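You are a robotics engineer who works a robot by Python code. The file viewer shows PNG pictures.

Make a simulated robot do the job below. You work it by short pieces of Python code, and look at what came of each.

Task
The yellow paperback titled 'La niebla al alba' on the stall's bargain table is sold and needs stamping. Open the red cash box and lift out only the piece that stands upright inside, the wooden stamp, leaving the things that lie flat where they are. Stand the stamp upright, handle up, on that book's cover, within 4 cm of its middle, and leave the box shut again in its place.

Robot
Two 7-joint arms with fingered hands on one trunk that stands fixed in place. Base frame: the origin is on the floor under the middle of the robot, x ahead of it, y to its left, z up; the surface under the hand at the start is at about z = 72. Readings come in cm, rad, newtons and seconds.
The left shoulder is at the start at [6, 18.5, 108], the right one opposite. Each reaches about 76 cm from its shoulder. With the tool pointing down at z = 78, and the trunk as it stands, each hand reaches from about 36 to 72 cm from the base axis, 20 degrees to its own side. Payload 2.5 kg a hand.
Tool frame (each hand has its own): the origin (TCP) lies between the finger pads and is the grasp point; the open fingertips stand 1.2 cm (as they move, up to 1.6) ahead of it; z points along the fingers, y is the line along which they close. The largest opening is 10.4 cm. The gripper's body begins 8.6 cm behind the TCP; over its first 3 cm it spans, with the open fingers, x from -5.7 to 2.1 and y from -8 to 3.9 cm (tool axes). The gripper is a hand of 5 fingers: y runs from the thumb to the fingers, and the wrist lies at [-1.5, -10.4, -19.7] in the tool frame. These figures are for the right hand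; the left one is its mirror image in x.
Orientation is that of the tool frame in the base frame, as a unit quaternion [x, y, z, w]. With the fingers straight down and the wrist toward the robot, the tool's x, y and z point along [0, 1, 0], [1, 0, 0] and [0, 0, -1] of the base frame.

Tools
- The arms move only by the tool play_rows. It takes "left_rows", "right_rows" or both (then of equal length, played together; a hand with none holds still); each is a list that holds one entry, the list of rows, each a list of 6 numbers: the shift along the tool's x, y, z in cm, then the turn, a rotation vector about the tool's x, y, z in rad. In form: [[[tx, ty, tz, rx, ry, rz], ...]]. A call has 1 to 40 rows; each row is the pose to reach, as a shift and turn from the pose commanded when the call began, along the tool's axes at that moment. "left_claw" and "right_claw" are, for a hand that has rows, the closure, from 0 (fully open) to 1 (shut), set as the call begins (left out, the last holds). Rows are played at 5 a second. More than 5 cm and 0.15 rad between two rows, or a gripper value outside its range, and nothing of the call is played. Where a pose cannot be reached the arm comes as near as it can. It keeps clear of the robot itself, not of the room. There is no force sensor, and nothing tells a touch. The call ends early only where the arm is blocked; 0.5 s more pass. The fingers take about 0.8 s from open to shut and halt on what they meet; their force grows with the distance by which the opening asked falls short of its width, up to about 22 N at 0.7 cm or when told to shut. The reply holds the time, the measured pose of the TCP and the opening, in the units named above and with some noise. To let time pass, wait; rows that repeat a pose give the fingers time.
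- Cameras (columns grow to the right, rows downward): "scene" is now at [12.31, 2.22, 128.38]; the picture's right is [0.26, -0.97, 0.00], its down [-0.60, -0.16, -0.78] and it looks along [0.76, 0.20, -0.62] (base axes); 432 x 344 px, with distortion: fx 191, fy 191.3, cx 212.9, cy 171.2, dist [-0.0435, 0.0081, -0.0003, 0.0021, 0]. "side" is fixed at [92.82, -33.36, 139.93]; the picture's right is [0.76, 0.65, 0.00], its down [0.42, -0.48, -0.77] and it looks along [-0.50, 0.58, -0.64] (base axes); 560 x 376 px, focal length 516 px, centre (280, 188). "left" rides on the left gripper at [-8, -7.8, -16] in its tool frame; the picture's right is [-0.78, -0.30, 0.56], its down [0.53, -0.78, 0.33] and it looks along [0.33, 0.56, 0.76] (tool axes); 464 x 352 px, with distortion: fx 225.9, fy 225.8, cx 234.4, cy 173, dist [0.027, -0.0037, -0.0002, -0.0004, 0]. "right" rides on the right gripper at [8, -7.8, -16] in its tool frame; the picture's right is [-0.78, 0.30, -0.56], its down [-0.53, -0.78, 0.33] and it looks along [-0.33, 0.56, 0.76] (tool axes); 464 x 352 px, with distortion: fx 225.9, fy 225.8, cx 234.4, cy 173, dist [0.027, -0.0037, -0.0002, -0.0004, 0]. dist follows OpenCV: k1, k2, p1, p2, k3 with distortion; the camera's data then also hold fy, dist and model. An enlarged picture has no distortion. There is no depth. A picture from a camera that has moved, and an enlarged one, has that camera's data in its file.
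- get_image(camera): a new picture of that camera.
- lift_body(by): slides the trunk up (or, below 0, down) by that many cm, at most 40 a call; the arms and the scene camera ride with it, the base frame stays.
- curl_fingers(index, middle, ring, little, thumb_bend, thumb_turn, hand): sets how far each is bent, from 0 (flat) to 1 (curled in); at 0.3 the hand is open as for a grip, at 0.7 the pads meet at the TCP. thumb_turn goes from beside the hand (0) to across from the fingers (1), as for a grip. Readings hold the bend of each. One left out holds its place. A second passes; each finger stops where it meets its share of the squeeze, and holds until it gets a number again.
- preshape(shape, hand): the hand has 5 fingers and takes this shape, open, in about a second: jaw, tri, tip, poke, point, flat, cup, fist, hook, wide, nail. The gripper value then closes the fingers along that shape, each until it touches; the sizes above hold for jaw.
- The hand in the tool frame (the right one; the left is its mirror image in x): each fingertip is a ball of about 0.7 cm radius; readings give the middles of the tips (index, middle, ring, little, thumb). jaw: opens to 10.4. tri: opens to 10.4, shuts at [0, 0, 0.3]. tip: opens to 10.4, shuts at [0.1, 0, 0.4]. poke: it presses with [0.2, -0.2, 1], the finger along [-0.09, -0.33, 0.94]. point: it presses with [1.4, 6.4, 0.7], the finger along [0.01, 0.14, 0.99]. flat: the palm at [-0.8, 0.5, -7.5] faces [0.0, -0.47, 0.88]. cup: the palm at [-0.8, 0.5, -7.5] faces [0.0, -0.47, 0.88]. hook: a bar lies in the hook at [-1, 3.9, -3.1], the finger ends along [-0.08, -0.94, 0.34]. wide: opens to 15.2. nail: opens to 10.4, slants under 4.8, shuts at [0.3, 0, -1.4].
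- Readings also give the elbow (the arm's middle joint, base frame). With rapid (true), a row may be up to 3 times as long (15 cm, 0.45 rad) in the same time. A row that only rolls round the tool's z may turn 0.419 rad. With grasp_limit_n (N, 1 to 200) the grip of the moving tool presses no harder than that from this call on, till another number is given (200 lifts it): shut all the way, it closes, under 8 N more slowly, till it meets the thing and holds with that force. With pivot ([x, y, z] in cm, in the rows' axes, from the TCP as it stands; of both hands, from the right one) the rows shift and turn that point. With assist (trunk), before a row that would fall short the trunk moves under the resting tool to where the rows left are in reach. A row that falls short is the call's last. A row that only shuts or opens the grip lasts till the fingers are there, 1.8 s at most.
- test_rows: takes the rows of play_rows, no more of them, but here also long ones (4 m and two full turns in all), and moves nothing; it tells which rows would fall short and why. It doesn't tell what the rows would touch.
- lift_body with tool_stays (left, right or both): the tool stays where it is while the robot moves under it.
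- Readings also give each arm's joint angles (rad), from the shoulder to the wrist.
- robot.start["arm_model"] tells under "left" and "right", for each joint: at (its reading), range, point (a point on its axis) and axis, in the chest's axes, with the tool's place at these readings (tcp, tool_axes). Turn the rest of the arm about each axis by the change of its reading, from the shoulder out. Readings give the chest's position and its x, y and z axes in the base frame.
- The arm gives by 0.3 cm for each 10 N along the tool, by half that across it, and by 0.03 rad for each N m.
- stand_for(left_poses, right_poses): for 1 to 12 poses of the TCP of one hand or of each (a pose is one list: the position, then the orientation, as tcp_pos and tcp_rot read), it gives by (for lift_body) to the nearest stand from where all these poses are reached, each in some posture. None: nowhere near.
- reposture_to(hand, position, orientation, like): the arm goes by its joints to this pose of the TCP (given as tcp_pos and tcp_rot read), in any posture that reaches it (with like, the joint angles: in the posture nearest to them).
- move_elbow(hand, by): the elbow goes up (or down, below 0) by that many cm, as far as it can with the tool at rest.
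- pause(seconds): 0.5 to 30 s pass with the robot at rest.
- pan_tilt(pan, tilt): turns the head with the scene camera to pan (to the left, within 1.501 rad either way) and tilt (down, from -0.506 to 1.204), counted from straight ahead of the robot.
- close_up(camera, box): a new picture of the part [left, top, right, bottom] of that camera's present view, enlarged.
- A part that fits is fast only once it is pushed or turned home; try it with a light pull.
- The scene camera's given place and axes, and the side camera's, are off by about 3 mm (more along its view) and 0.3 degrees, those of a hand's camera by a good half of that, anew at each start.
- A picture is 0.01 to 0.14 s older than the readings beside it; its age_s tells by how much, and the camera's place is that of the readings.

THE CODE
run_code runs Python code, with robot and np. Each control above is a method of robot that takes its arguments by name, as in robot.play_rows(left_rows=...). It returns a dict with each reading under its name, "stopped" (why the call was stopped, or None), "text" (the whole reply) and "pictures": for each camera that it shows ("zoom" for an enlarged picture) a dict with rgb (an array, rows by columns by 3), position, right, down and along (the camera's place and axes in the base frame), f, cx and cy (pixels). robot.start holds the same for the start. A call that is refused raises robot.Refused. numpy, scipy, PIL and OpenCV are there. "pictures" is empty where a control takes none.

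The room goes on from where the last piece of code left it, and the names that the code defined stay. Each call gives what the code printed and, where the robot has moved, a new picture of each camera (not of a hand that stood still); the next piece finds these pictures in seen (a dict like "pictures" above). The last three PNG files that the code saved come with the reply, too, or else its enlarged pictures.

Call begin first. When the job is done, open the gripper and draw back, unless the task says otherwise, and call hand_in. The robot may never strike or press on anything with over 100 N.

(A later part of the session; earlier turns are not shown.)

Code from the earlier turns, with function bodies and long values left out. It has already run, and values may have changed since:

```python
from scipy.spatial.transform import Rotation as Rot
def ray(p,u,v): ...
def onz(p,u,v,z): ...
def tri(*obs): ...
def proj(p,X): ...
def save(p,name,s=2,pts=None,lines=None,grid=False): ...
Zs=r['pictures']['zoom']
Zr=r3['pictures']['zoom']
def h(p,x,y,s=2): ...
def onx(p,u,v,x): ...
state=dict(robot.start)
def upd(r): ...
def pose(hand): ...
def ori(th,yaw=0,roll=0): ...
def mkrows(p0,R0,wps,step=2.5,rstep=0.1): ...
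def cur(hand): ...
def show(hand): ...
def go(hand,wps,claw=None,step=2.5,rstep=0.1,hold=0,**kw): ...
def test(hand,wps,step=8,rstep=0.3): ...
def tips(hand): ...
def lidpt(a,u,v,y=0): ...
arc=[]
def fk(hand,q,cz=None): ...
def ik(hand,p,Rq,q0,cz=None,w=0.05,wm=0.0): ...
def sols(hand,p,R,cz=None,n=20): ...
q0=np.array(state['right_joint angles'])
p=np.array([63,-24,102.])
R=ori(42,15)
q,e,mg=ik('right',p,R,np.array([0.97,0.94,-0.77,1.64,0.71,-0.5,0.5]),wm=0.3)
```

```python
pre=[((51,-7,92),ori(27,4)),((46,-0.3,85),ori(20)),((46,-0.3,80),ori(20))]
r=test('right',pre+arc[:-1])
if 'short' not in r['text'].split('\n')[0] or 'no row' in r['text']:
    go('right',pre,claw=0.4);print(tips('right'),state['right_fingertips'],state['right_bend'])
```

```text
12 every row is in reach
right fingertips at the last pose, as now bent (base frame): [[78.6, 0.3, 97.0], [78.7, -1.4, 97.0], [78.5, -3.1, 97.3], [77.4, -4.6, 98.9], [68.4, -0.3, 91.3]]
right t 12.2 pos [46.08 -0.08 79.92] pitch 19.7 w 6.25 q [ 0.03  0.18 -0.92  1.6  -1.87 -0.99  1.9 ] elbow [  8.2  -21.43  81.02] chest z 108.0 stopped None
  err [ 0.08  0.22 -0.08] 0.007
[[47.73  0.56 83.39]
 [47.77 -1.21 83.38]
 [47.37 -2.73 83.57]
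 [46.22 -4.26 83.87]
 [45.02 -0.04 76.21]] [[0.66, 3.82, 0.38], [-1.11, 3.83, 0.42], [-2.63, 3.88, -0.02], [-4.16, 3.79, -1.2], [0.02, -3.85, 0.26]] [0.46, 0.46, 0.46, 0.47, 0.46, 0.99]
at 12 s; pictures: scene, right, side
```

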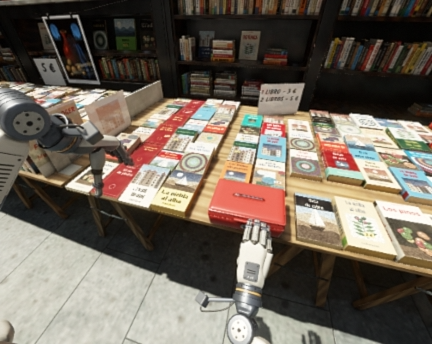

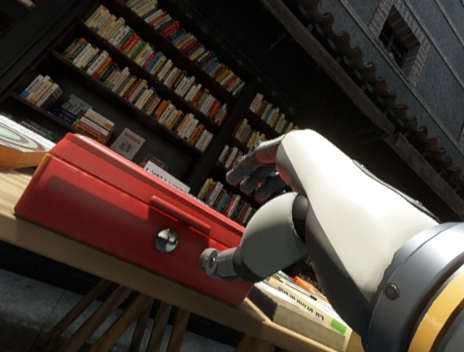

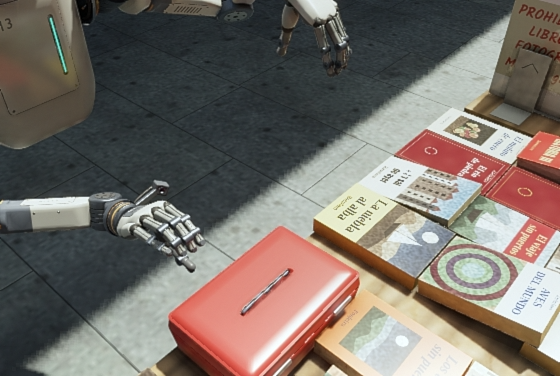

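```python
def boxlines(a=0):
    Ls=[]
    for z in (72,77): Ls.append([[52,-10.2,z],[52,14.2,z],[68.2,14.2,z],[68.2,-10.2,z],[52,-10.2,z]])
    for v in (0,2.6): Ls.append([lidpt(a,16.4,v,-10.2),lidpt(a,16.4,v,14.2),lidpt(a,0.2,v,14.2),lidpt(a,0.2,v,-10.2),lidpt(a,16.4,v,-10.2)])
    Ls.append([lidpt(a,17.3,0.3,-1.3),lidpt(a,17.3,0.3,5.6),lidpt(a,17.3,1.1,5.6),lidpt(a,17.3,1.1,-1.3),lidpt(a,17.3,0.3,-1.3)])
    return Ls
Z1=robot.close_up(camera='right',box=[130,170,270,300])['pictures']['zoom']
save(Z1,'a.png',pts=tips('right'),lines=boxlines())
Z2=robot.close_up(camera='left',box=[340,20,464,200])['pictures']['zoom']
save(Z2,'b.png',pts=tips('right'),lines=boxlines())
save(Z1,'c.png')
```

```text
at 12 s; pictures: a.png, b.png, c.png
```

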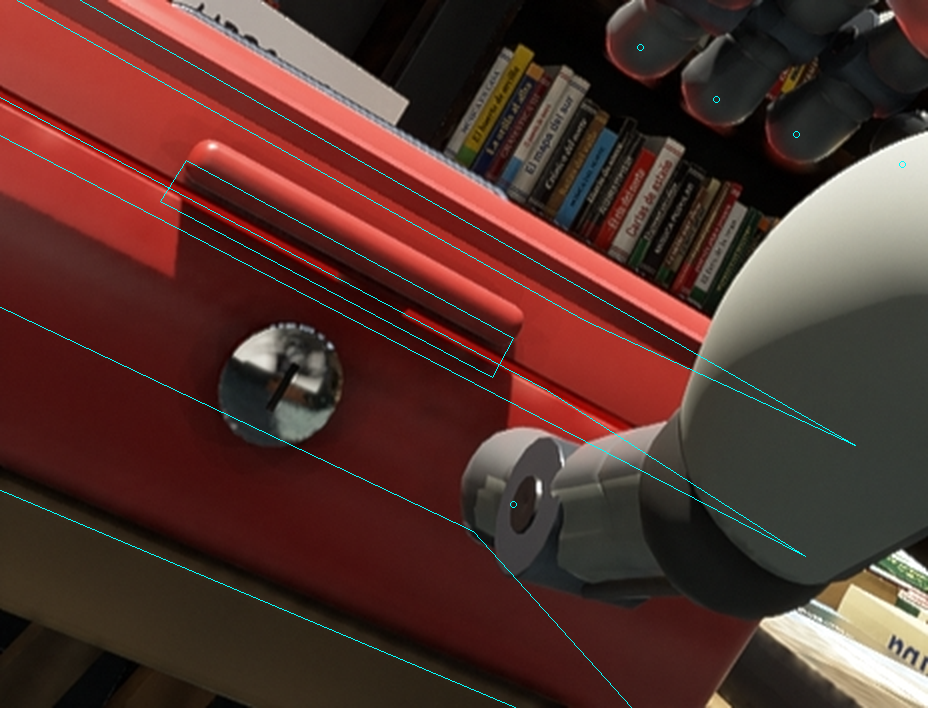

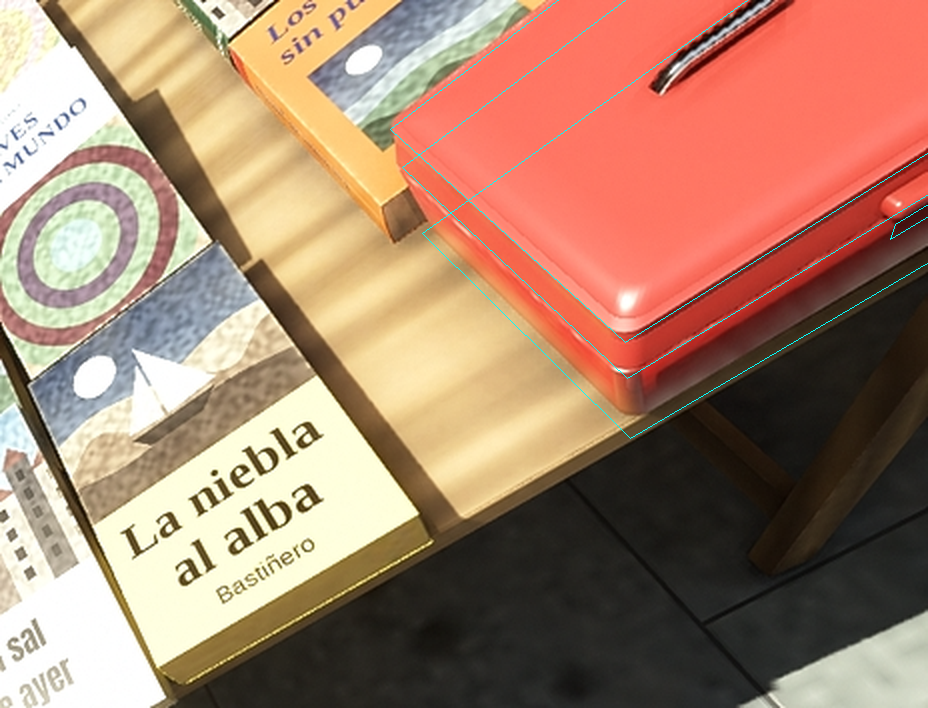

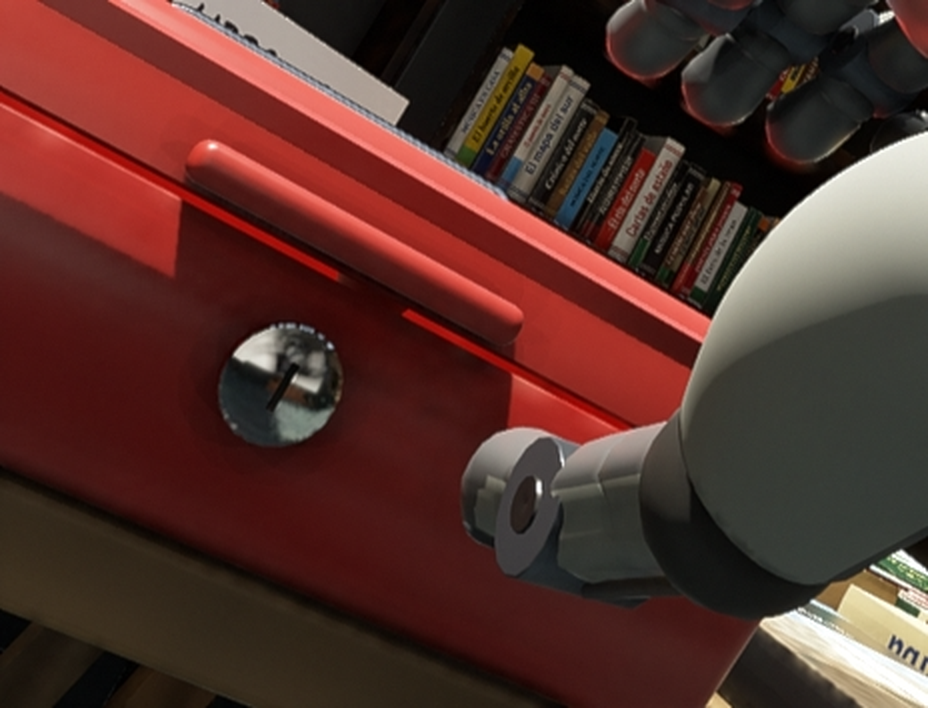

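```python
print('lip L front top',tri(h(Z1,208,146),h(Zs,318,440),h(Zr,243,490),h(Z2,893,205)))
print('lip R front top',tri(h(Z1,518,316),h(Zs,463,471),h(Zr,411,571)))
print('lock',tri(h(Z1,282,386),h(Zs,384,493)))
for xx in (52.0,52.3):
    print(xx,'seam',onx(*h(Z1,100,148),xx),onx(*h(Z1,600,412),xx),'lip bottom back',onx(*h(Z1,188,178),xx),onx(*h(Z1,505,346),xx),'bottom',onx(*h(Z1,100,520),xx), 'top',onx(*h(Z1,200,40),xx))
    print('  seam scene',onx(*h(Zs,500,484),xx),'seam left',onx(*h(Z2,720,323),xx))
```

```text
lip L front top (array([51.38,  5.4 , 78.45]), [0.03, 0.2, 0.05, 0.18])
lip R front top (array([51.24, -1.13, 78.47]), [0.11, 0.16, 0.11])
lock (array([51.25,  2.15, 75.51]), [0.07, 0.07])
52.0 seam [52.    6.85 77.58] [52.   -4.13 77.63] lip bottom back [52.    5.32 77.84] [52.   -1.6  77.89] bottom [52.    3.47 72.17] top [52.    6.45 80.04]
  seam scene [52.   -2.75 77.  ] seam left [52.   10.68 76.85]
52.3 seam [52.3   6.84 77.57] [52.3  -4.28 77.63] lip bottom back [52.3   5.28 77.83] [52.3  -1.72 77.88] bottom [52.3   3.41 72.09] top [52.3   6.43 80.06]
  seam scene [52.3  -2.79 76.61] seam left [52.3  10.44 76.26]
at 12 s; pictures: none, as the robot has not moved
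```

```python
HX,HZ=68.6,77.6
def boxlines(a=0):
    Ls=[]
    for z in (72.1,77.6): Ls.append([[51.7,-10.2,z],[51.7,14.2,z],[68.4,14.2,z],[68.4,-10.2,z],[51.7,-10.2,z]])
    for v in (0,2.1): Ls.append([lidpt(a,16.9,v,-10.2),lidpt(a,16.9,v,14.2),lidpt(a,0.2,v,14.2),lidpt(a,0.2,v,-10.2),lidpt(a,16.9,v,-10.2)])
    Ls.append([lidpt(a,17.6,0.25,-1.3),lidpt(a,17.6,0.25,5.6),lidpt(a,17.6,1.0,5.6),lidpt(a,17.6,1.0,-1.3),lidpt(a,17.6,0.25,-1.3)])
    return Ls
TH=np.array(state['right_fingertips'][4])
def thumb_at(t,th,yaw=0):
    R=ori(th,yaw);return (np.array(t,float)-R.apply(TH),R)
go('right',[thumb_at((48,-0.3,76.5),17),thumb_at((50.3,-0.3,76.5),17)],step=1.0);print(tips('right'))
Z1=robot.close_up(camera='right',box=[150,190,260,300])['pictures']['zoom']
save(Z1,'a.png',pts=tips('right'))
Z2=robot.close_up(camera='left',box=[420,60,464,120])['pictures']['zoom']
save(Z2,'b.png',pts=tips('right'))
```

```text
right t 13.8 pos [51.23 -0.39 80.24] pitch 16.8 w 6.25 q [ 0.19  0.14 -0.9   1.41 -1.88 -0.98  2.02] elbow [ 12.23 -20.67  81.8 ] chest z 108.0 stopped None
  err [ 0.05 -0.07 -0.02] 0.004
[[52.7   0.26 83.79]
 [52.74 -1.51 83.78]
 [52.33 -3.03 83.95]
 [51.17 -4.56 84.2 ]
 [50.36 -0.36 76.48]]
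at 14 s; pictures: scene, right, side, a.png, b.png
```

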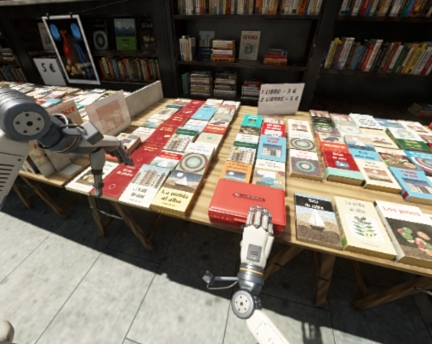

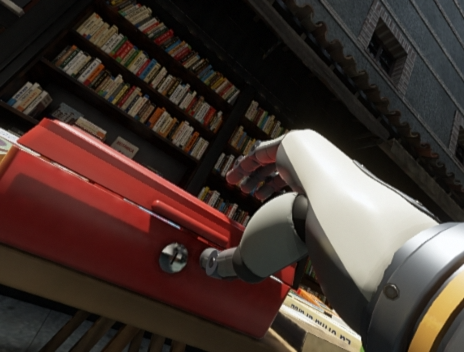

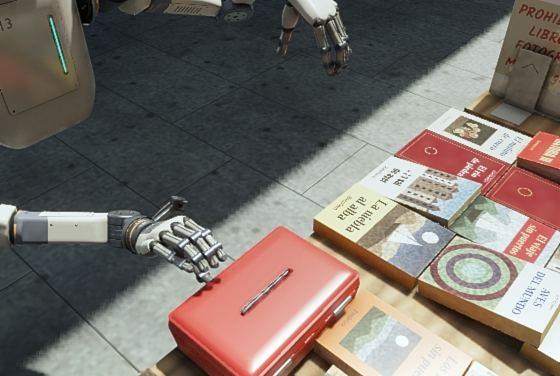

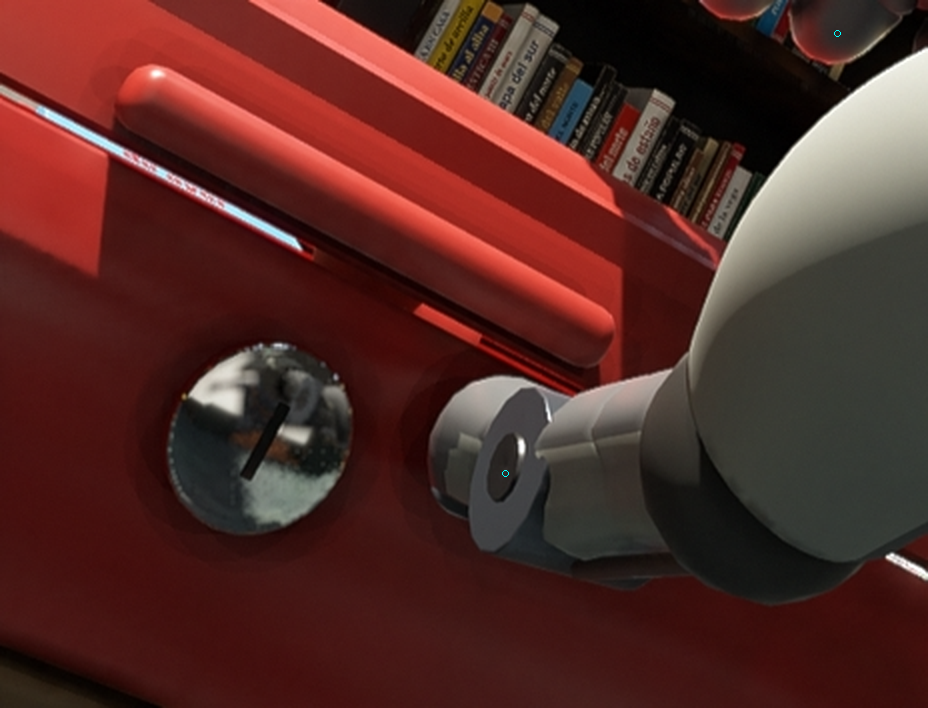

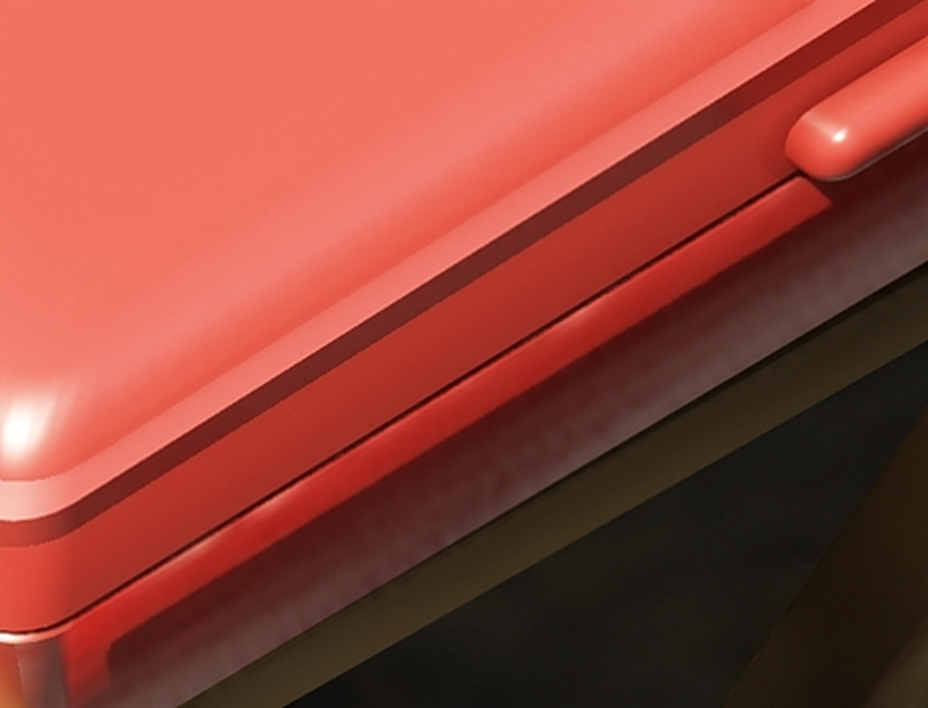

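```python
wp=[((47,30,97),ori(80,-60))]
r=test('left',wp)
if 'every row' in r['text']:
    r=go('left',wp)
    P=robot.get_image(camera='left')['pictures']['left'];c=proj(P,[51,0,77.5])[0];print(c,P['position'])
    Z2=robot.close_up(camera='left',box=[int(c[0]-38),int(c[1]-30),int(c[0]+38),int(c[1]+30)])['pictures']['zoom']
    save(Z2,'b.png',pts=tips('right'))
```

```text
4 every row is in reach
left fingertips at the last pose, as now bent (base frame): [[49.5, 24.7, 97.7], [51.0, 25.5, 97.6], [52.5, 26.3, 98.0], [53.5, 27.6, 99.8], [44.2, 35.0, 95.8]]
left t 16.4 pos [47.08 30.04 97.14] pitch 79.8 w 10.37 q [ 0.91  0.89 -0.13  1.38  1.58 -1.77 -0.8 ] elbow [20.96 39.27 99.04] chest z 108.0 stopped None
  err [0.08 0.04 0.14] 0.005
[310.67 108.48] [ 34.95  35.07 111.43]
at 16 s; pictures: scene, left, side, b.png
```

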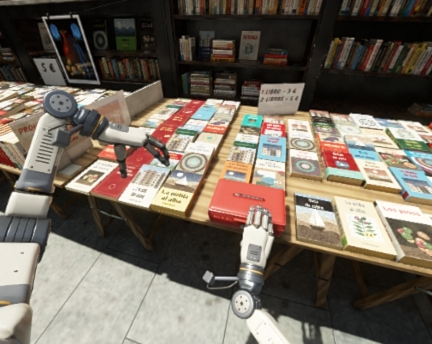

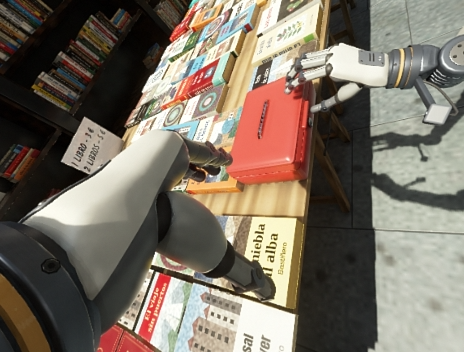

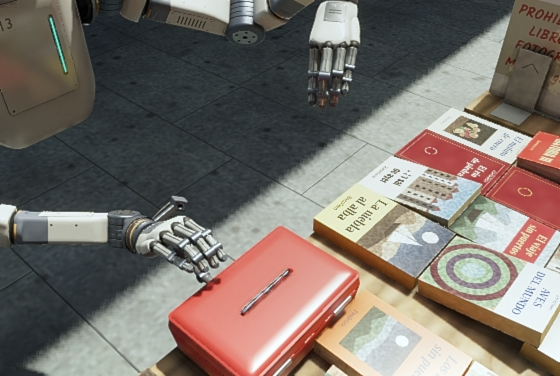

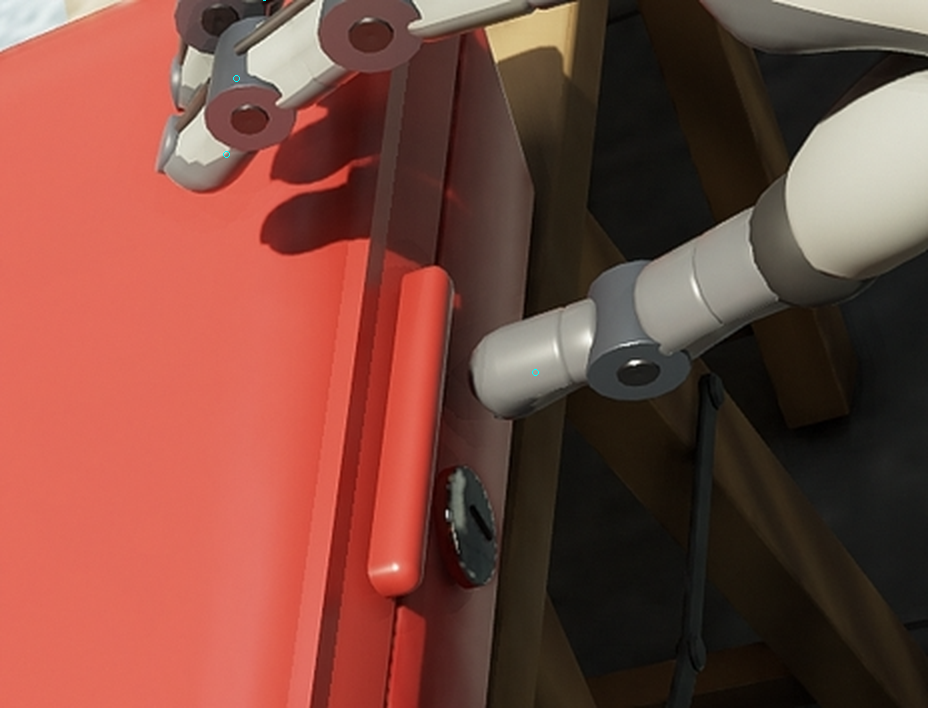

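```python
def look(cam,X,half=38,name='b.png',pts=None,lines=None):
    P=robot.get_image(camera=cam)['pictures'][cam];c=proj(P,X)[0];H,W=P['rgb'].shape[:2]
    hx=half;hy=int(half*0.77);cx=int(np.clip(c[0],hx,W-hx));cy=int(np.clip(c[1],hy,H-hy))
    Z=robot.close_up(camera=cam,box=[cx-hx,cy-hy,cx+hx,cy+hy])['pictures']['zoom']
    save(Z,name,pts=pts,lines=lines);return Z
go('right',[thumb_at((50.88,-0.3,76.6),17)],step=0.3)
go('right',[thumb_at((50.92,-0.3,78.4),17)],step=0.3);print(tips('right'))
Z1=look('right',tips('right')[4],70,'a.png')
Z2=look('left',tips('right')[4],38,'b.png')
```

```text
right t 17.2 pos [51.82 -0.15 80.35] pitch 16.9 w 6.25 q [ 0.2   0.13 -0.9   1.39 -1.88 -0.97  2.03] elbow [ 12.59 -20.49  81.55] chest z 108.0 stopped None
  err [ 0.06  0.17 -0.01] 0.003
right t 18.9 pos [51.94 -0.45 82.26] pitch 17.1 w 6.21 q [ 0.19  0.14 -0.88  1.47 -1.84 -0.93  1.96] elbow [ 12.38 -20.57  81.81] chest z 108.0 stopped None
  err [ 0.14 -0.13  0.1 ] 0.003
[[53.43  0.2  85.8 ]
 [53.46 -1.57 85.79]
 [53.06 -3.09 85.97]
 [51.9  -4.62 86.22]
 [51.06 -0.42 78.5 ]]
at 19 s; pictures: scene, right, side, a.png, b.png
```

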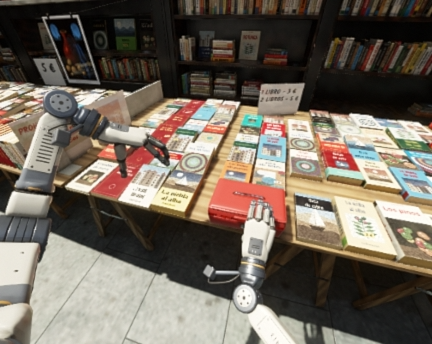

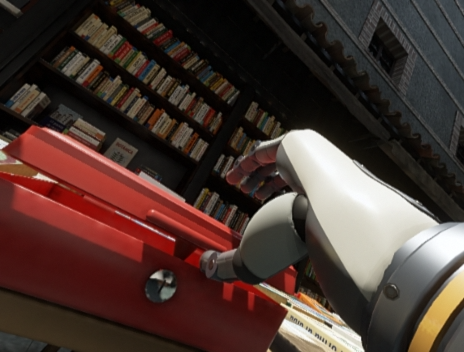

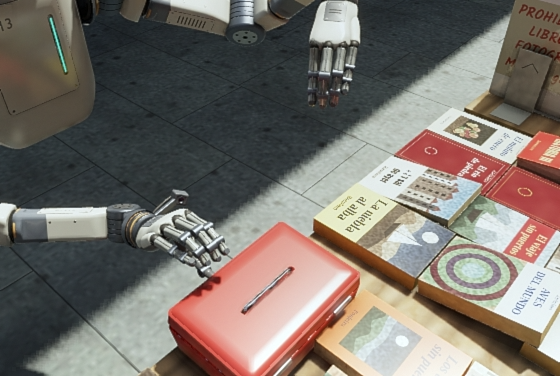

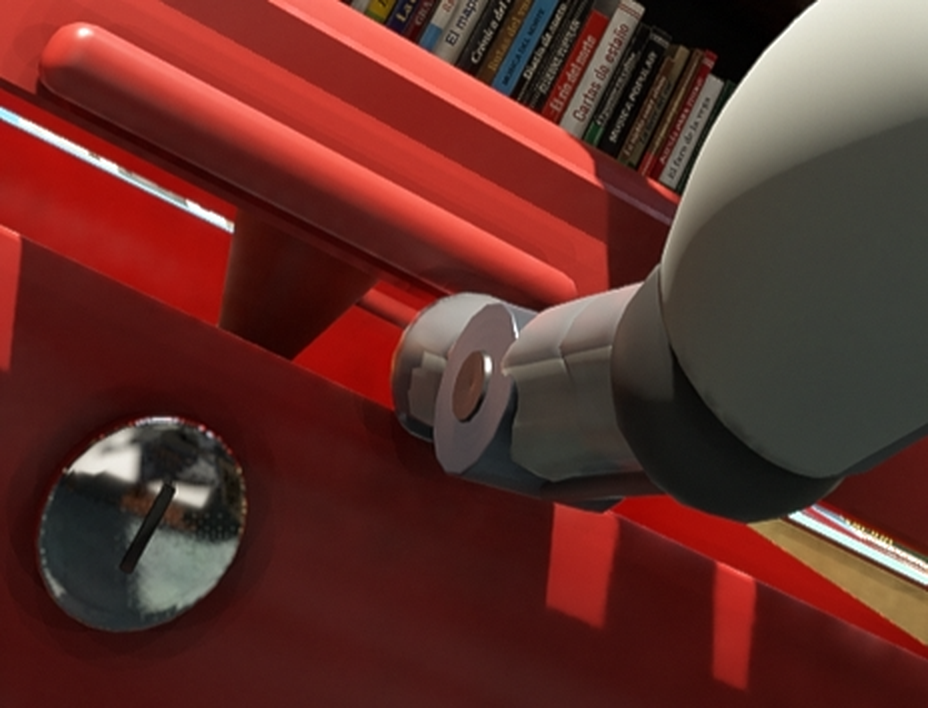

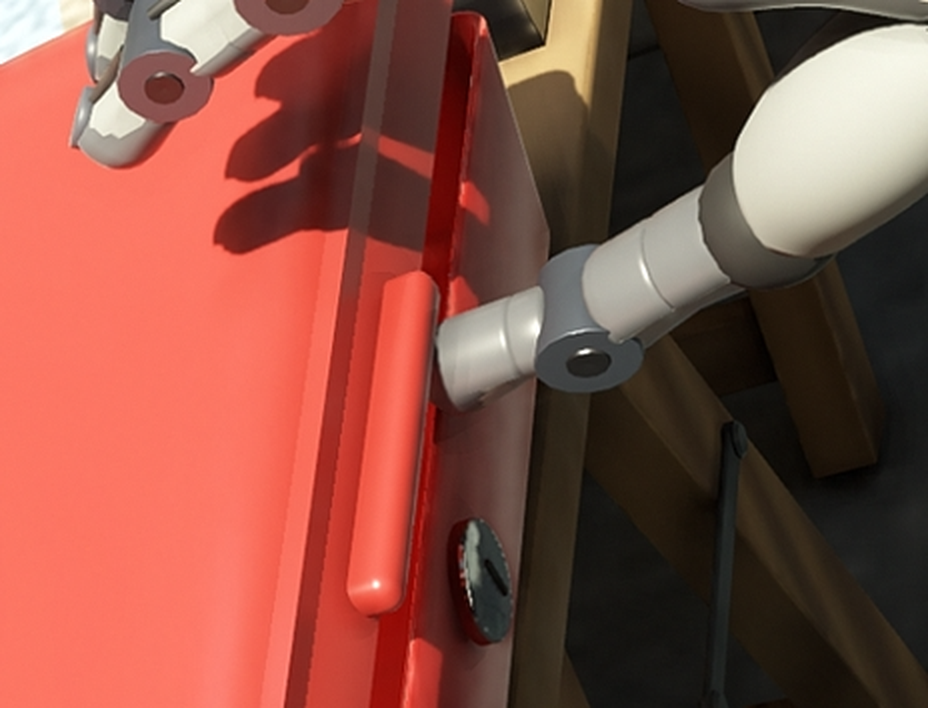

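```python
wp=[thumb_at(lidpt(a,u,-0.55,-0.2),th) for a,u,th in [(8,17.5,17),(12,17.3,17),(16,17.05,17),(20,16.8,17),(25,16.55,18)]]
go('right',wp,step=0.7);print(tips('right'))
Z1=look('right',tips('right')[4],70,'a.png')
Z2=look('left',tips('right')[4],38,'b.png')
Z3=look('left',[58,2,78],80,'c.png',lines=boxlines(25))
```

```text
right t 21.4 pos [54.23 -0.24 87.84] pitch 17.8 w 6.14 q [ 0.23  0.1  -0.78  1.62 -1.66 -0.79  1.7 ] elbow [ 13.22 -19.69  82.32] chest z 108.0 stopped None
  err [-0.08 -0.02  0.  ] 0.004
[[55.76  0.42 91.36]
 [55.8  -1.35 91.36]
 [55.39 -2.87 91.54]
 [54.24 -4.4  91.82]
 [53.3  -0.22 84.1 ]]
at 21 s; pictures: scene, right, side, a.png, b.png, c.png
```

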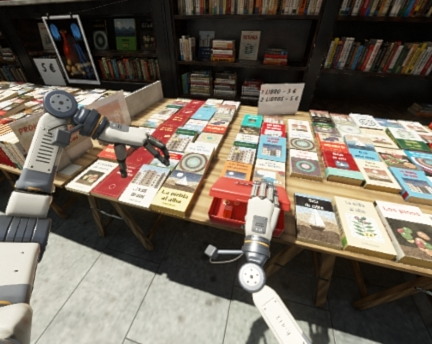

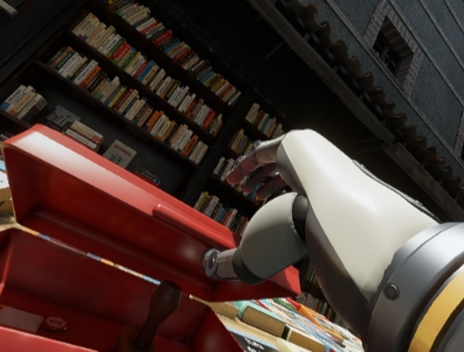

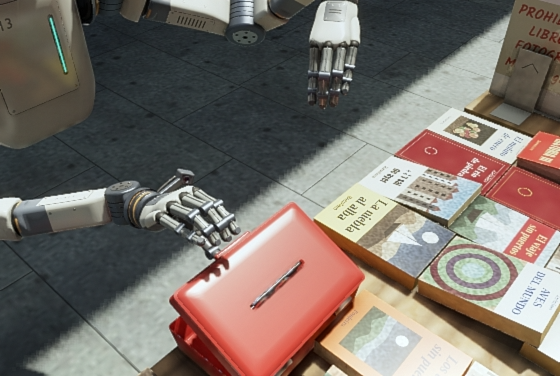

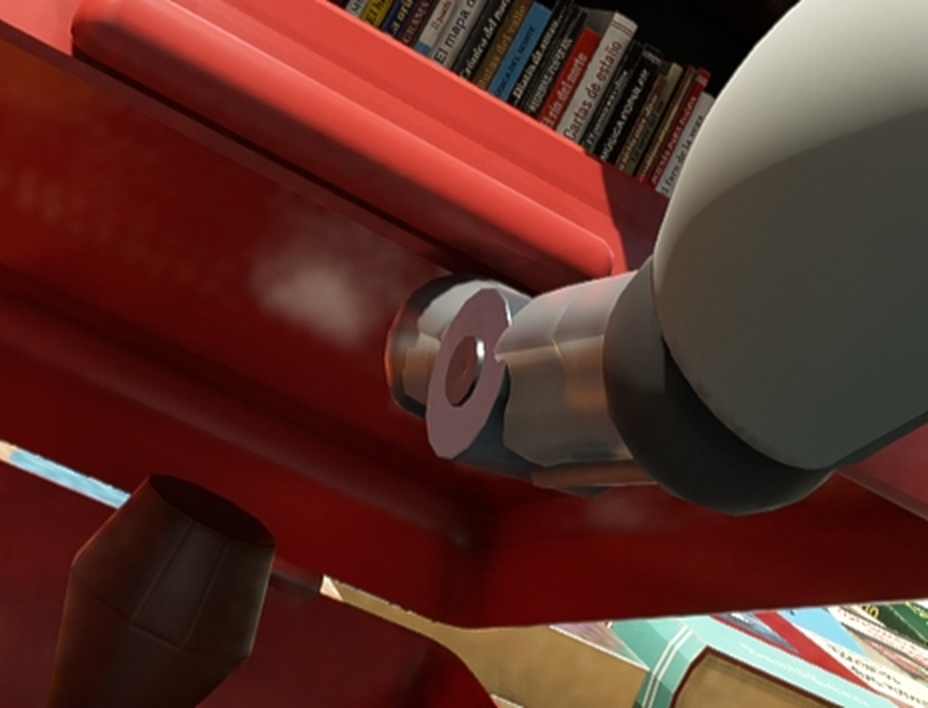

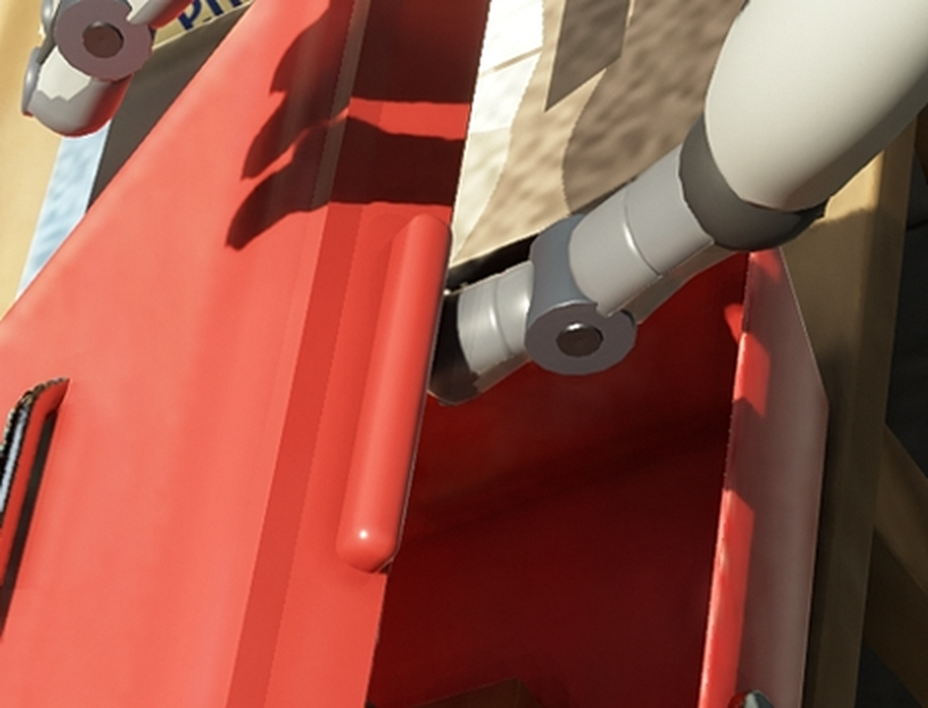

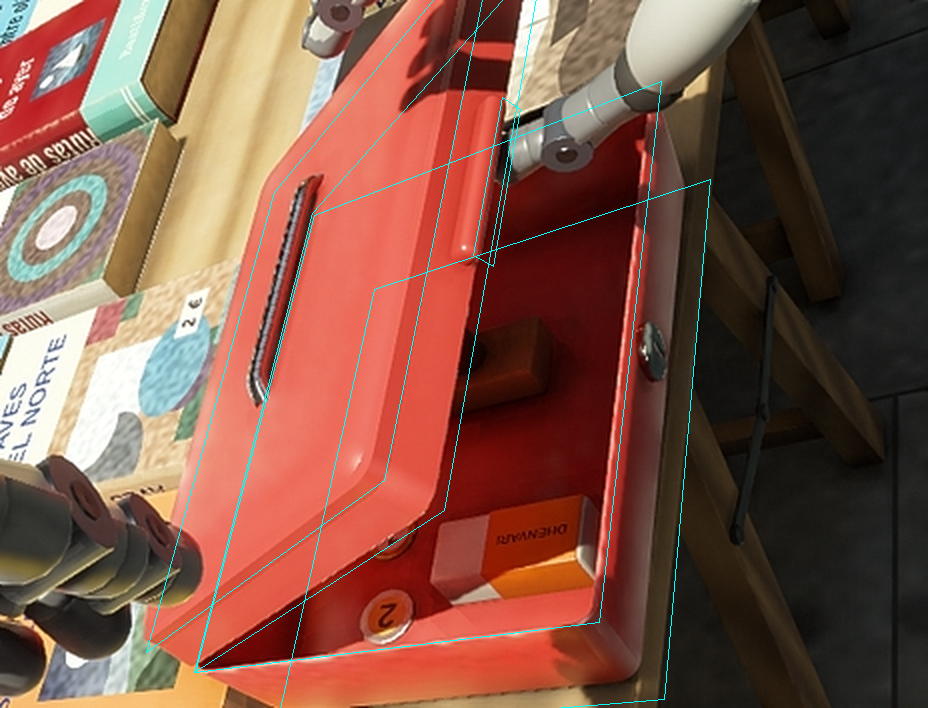

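```python
wp=[thumb_at(lidpt(a,u,v,y),th) for a,u,v,y,th in [(33,16.0,-0.4,-0.4,20),(41,15.3,0.0,-0.8,23),(49,14.6,0.5,-1.3,27),(58,13.9,1.0,-2.0,32)]]
go('right',wp,step=0.9);print(tips('right'))
Z1=look('right',tips('right')[4],90,'a.png')
Z2=look('left',tips('right')[4],50,'b.png')
Z3=look('side',[62,2,84],130,'c.png',lines=boxlines(58))
```

```text
right t 24.9 pos [63.94 -2.07 93.41] pitch 32.0 w 6.17 q [ 0.63  0.1  -0.71  1.54 -0.81 -0.8   1.13] elbow [ 23.17 -20.33  87.24] chest z 107.94 stopped None
  err [ 0.04 -0.05  0.09] 0.003
[[66.29 -1.4  96.45]
 [66.32 -3.17 96.44]
 [65.98 -4.69 96.72]
 [65.11 -6.27 97.39]
 [62.12 -2.06 90.01]]
at 25 s; pictures: scene, right, side, a.png, b.png, c.png
```

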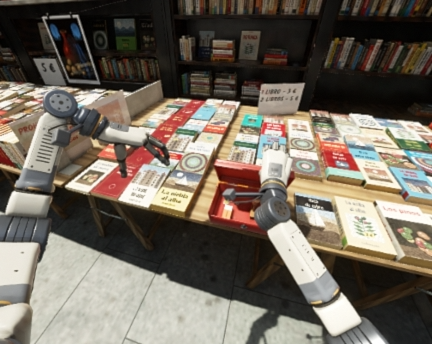

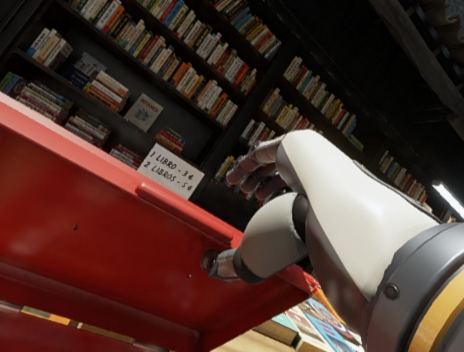

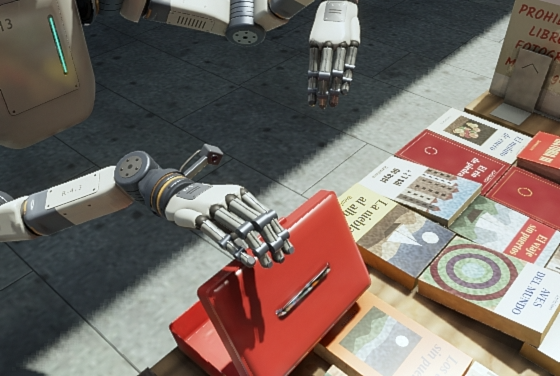

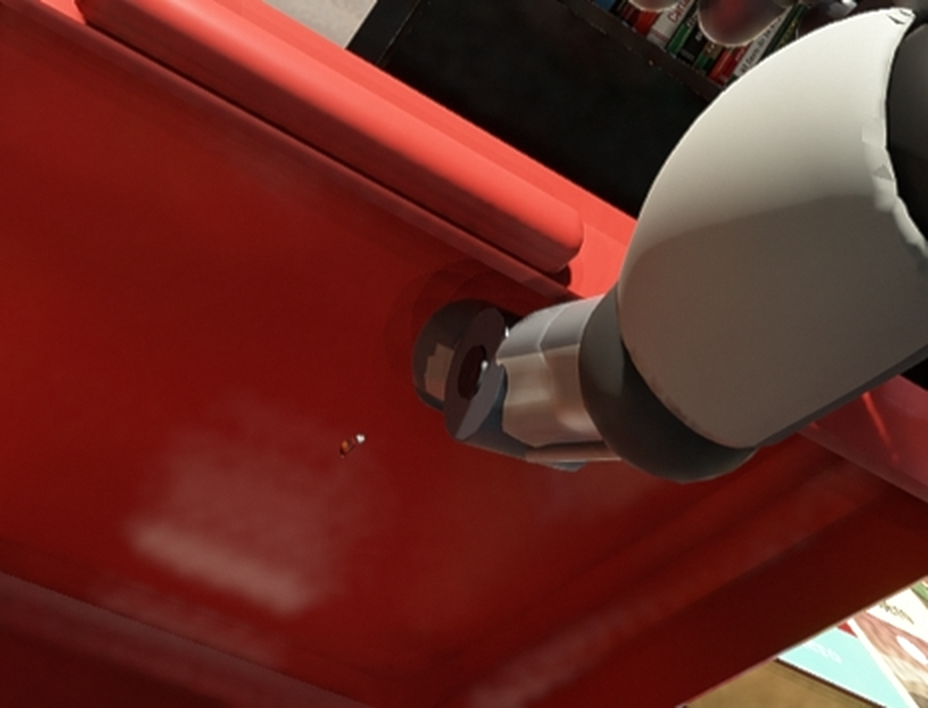

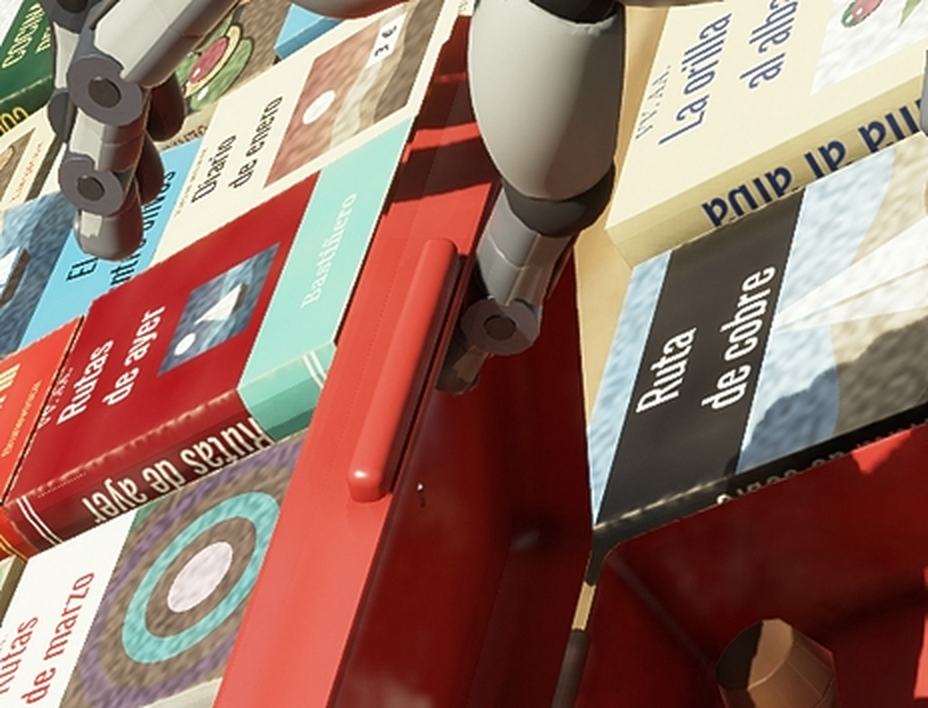

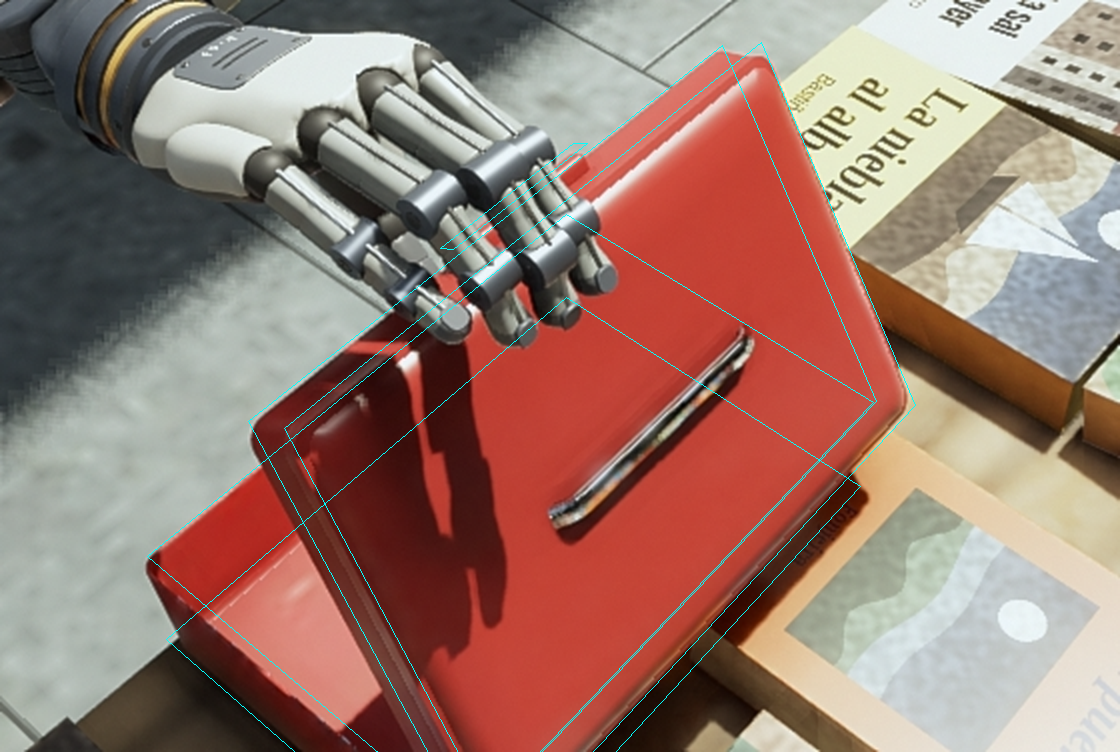

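```python
wp=[thumb_at(lidpt(a,u,v,y),th) for a,u,v,y,th in [(66,12.8,1.1,-2.8,39)]]
go('right',wp,step=0.8)
r=upd(robot.curl_fingers(index=0.72,middle=0.72,ring=0.72,little=0.6,hand='right'));print(state['right_bend'],state['right_fingertips'])
def tolid(a,P):
    a=np.radians(a);P=np.atleast_2d(P);dx=P[:,0]-HX;dz=P[:,2]-HZ
    return np.stack([-dx*np.cos(a)+dz*np.sin(a),dx*np.sin(a)+dz*np.cos(a),P[:,1]],1)
print(tolid(66,tips('right')))
Z2=look('left',tips('right')[4],50,'b.png')
Z3=look('side',[62,2,84],130,'c.png',lines=boxlines(66))
```

```text
right t 26.0 pos [66.59 -2.81 92.77] pitch 39.1 w 6.24 q [ 0.74  0.1  -0.69  1.43 -0.58 -0.81  0.99] elbow [ 25.18 -20.06  89.22] chest z 107.94 stopped None
  err [-0.03  0.01 -0.13] 0.004
[0.66, 0.68, 0.7, 0.46, 0.49, 1.0] [[0.57, 1.23, 0.43], [-1.12, 1.13, 0.26], [-2.84, 0.76, -0.22], [-4.7, 3.78, -1.12], [-0.02, -3.97, 0.27]]
[[14.86  5.63 -2.25]
 [14.97  5.47 -3.94]
 [15.23  4.92 -5.66]
 [17.4   7.21 -7.51]
 [12.64  0.93 -2.85]]
at 27 s; pictures: scene, right, side, b.png, c.png
```

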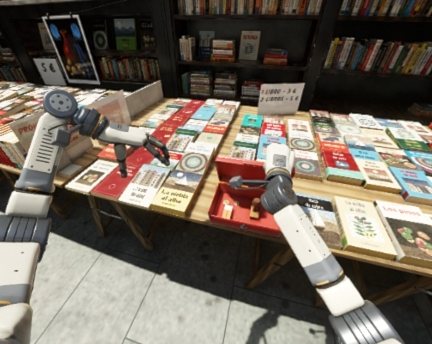

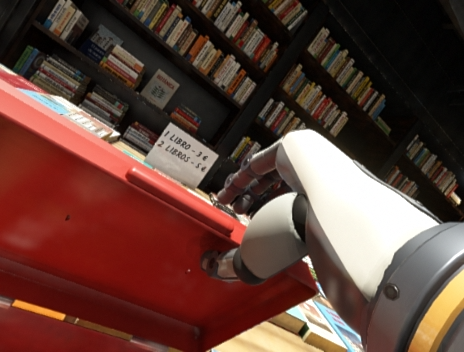

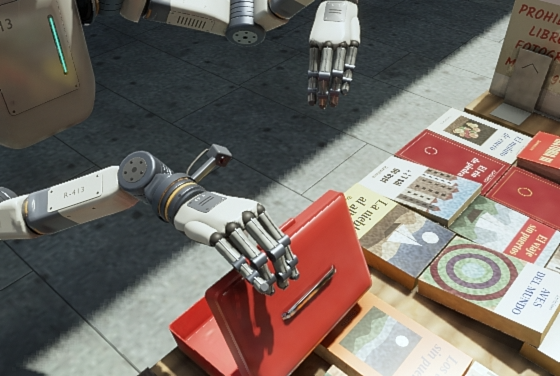

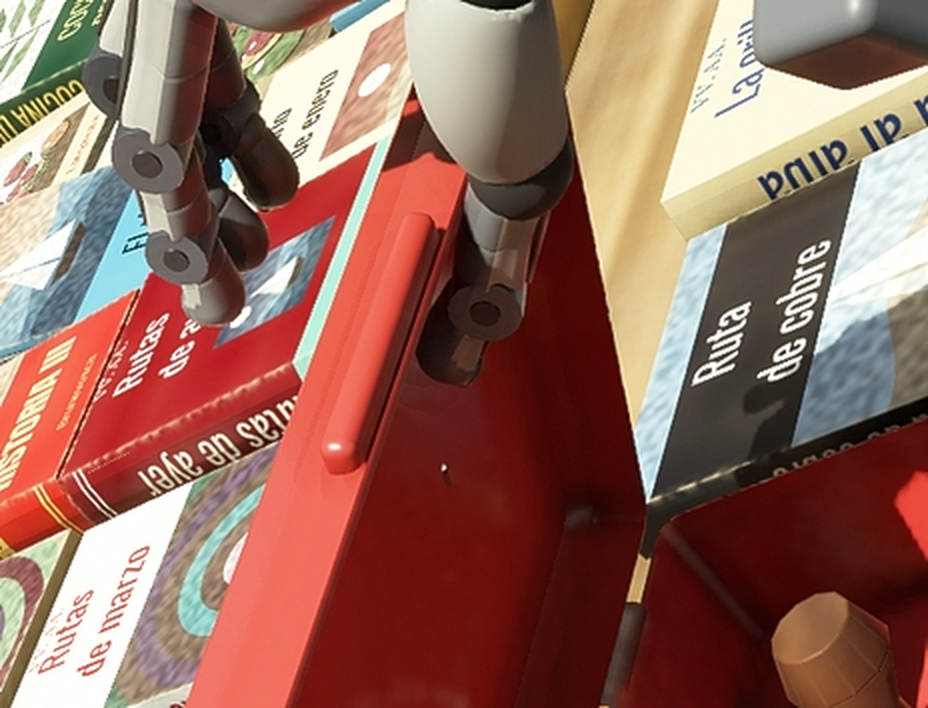

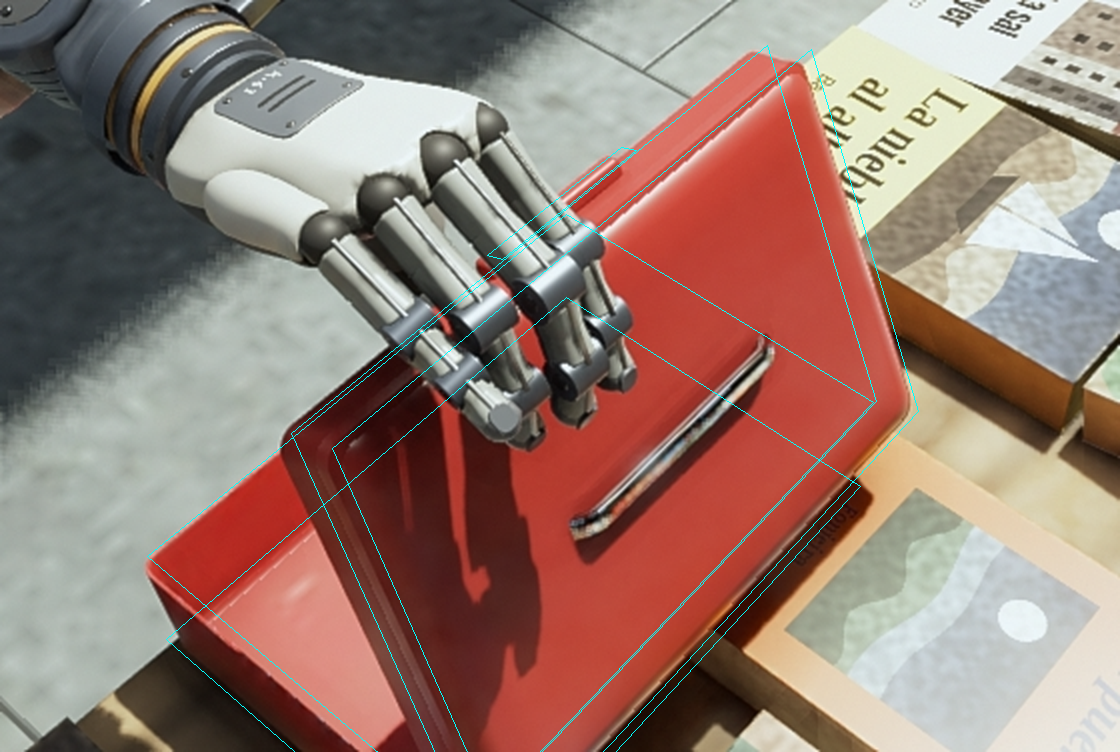

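```python
TH=np.array(state['right_fingertips'][4])
wp=[thumb_at(lidpt(a,u,v,y),th) for a,u,v,y,th in [(73,12.7,1.0,-3.2,44),(80,12.6,1.0,-3.6,49),(87,12.5,1.0,-4.0,53)]]
go('right',wp,step=0.6)
print(tolid(87,tips('right')),state['right_bend'])
Z2=look('left',tips('right')[4]+[0,0,2],50,'b.png')
Z3=look('side',[64,2,84],130,'c.png',lines=boxlines(87))
```

```text
right t 30.0 pos [71.96 -4.09 92.68] pitch 52.8 w 2.75 q [ 1.03  0.04 -0.67  1.05 -0.18 -0.82  0.78] elbow [ 29.8  -18.14  95.48] chest z 107.99 stopped None
  err [ 0.01 -0.11 -0.06] 0.005
[[14.86  4.53 -3.61]
 [14.91  4.37 -5.21]
 [15.27  4.28 -6.76]
 [17.61  6.5  -8.67]
 [12.45  1.11 -4.06]] [0.72, 0.72, 0.72, 0.49, 0.53, 1.0]
at 30 s; pictures: scene, right, side, b.png, c.png
```

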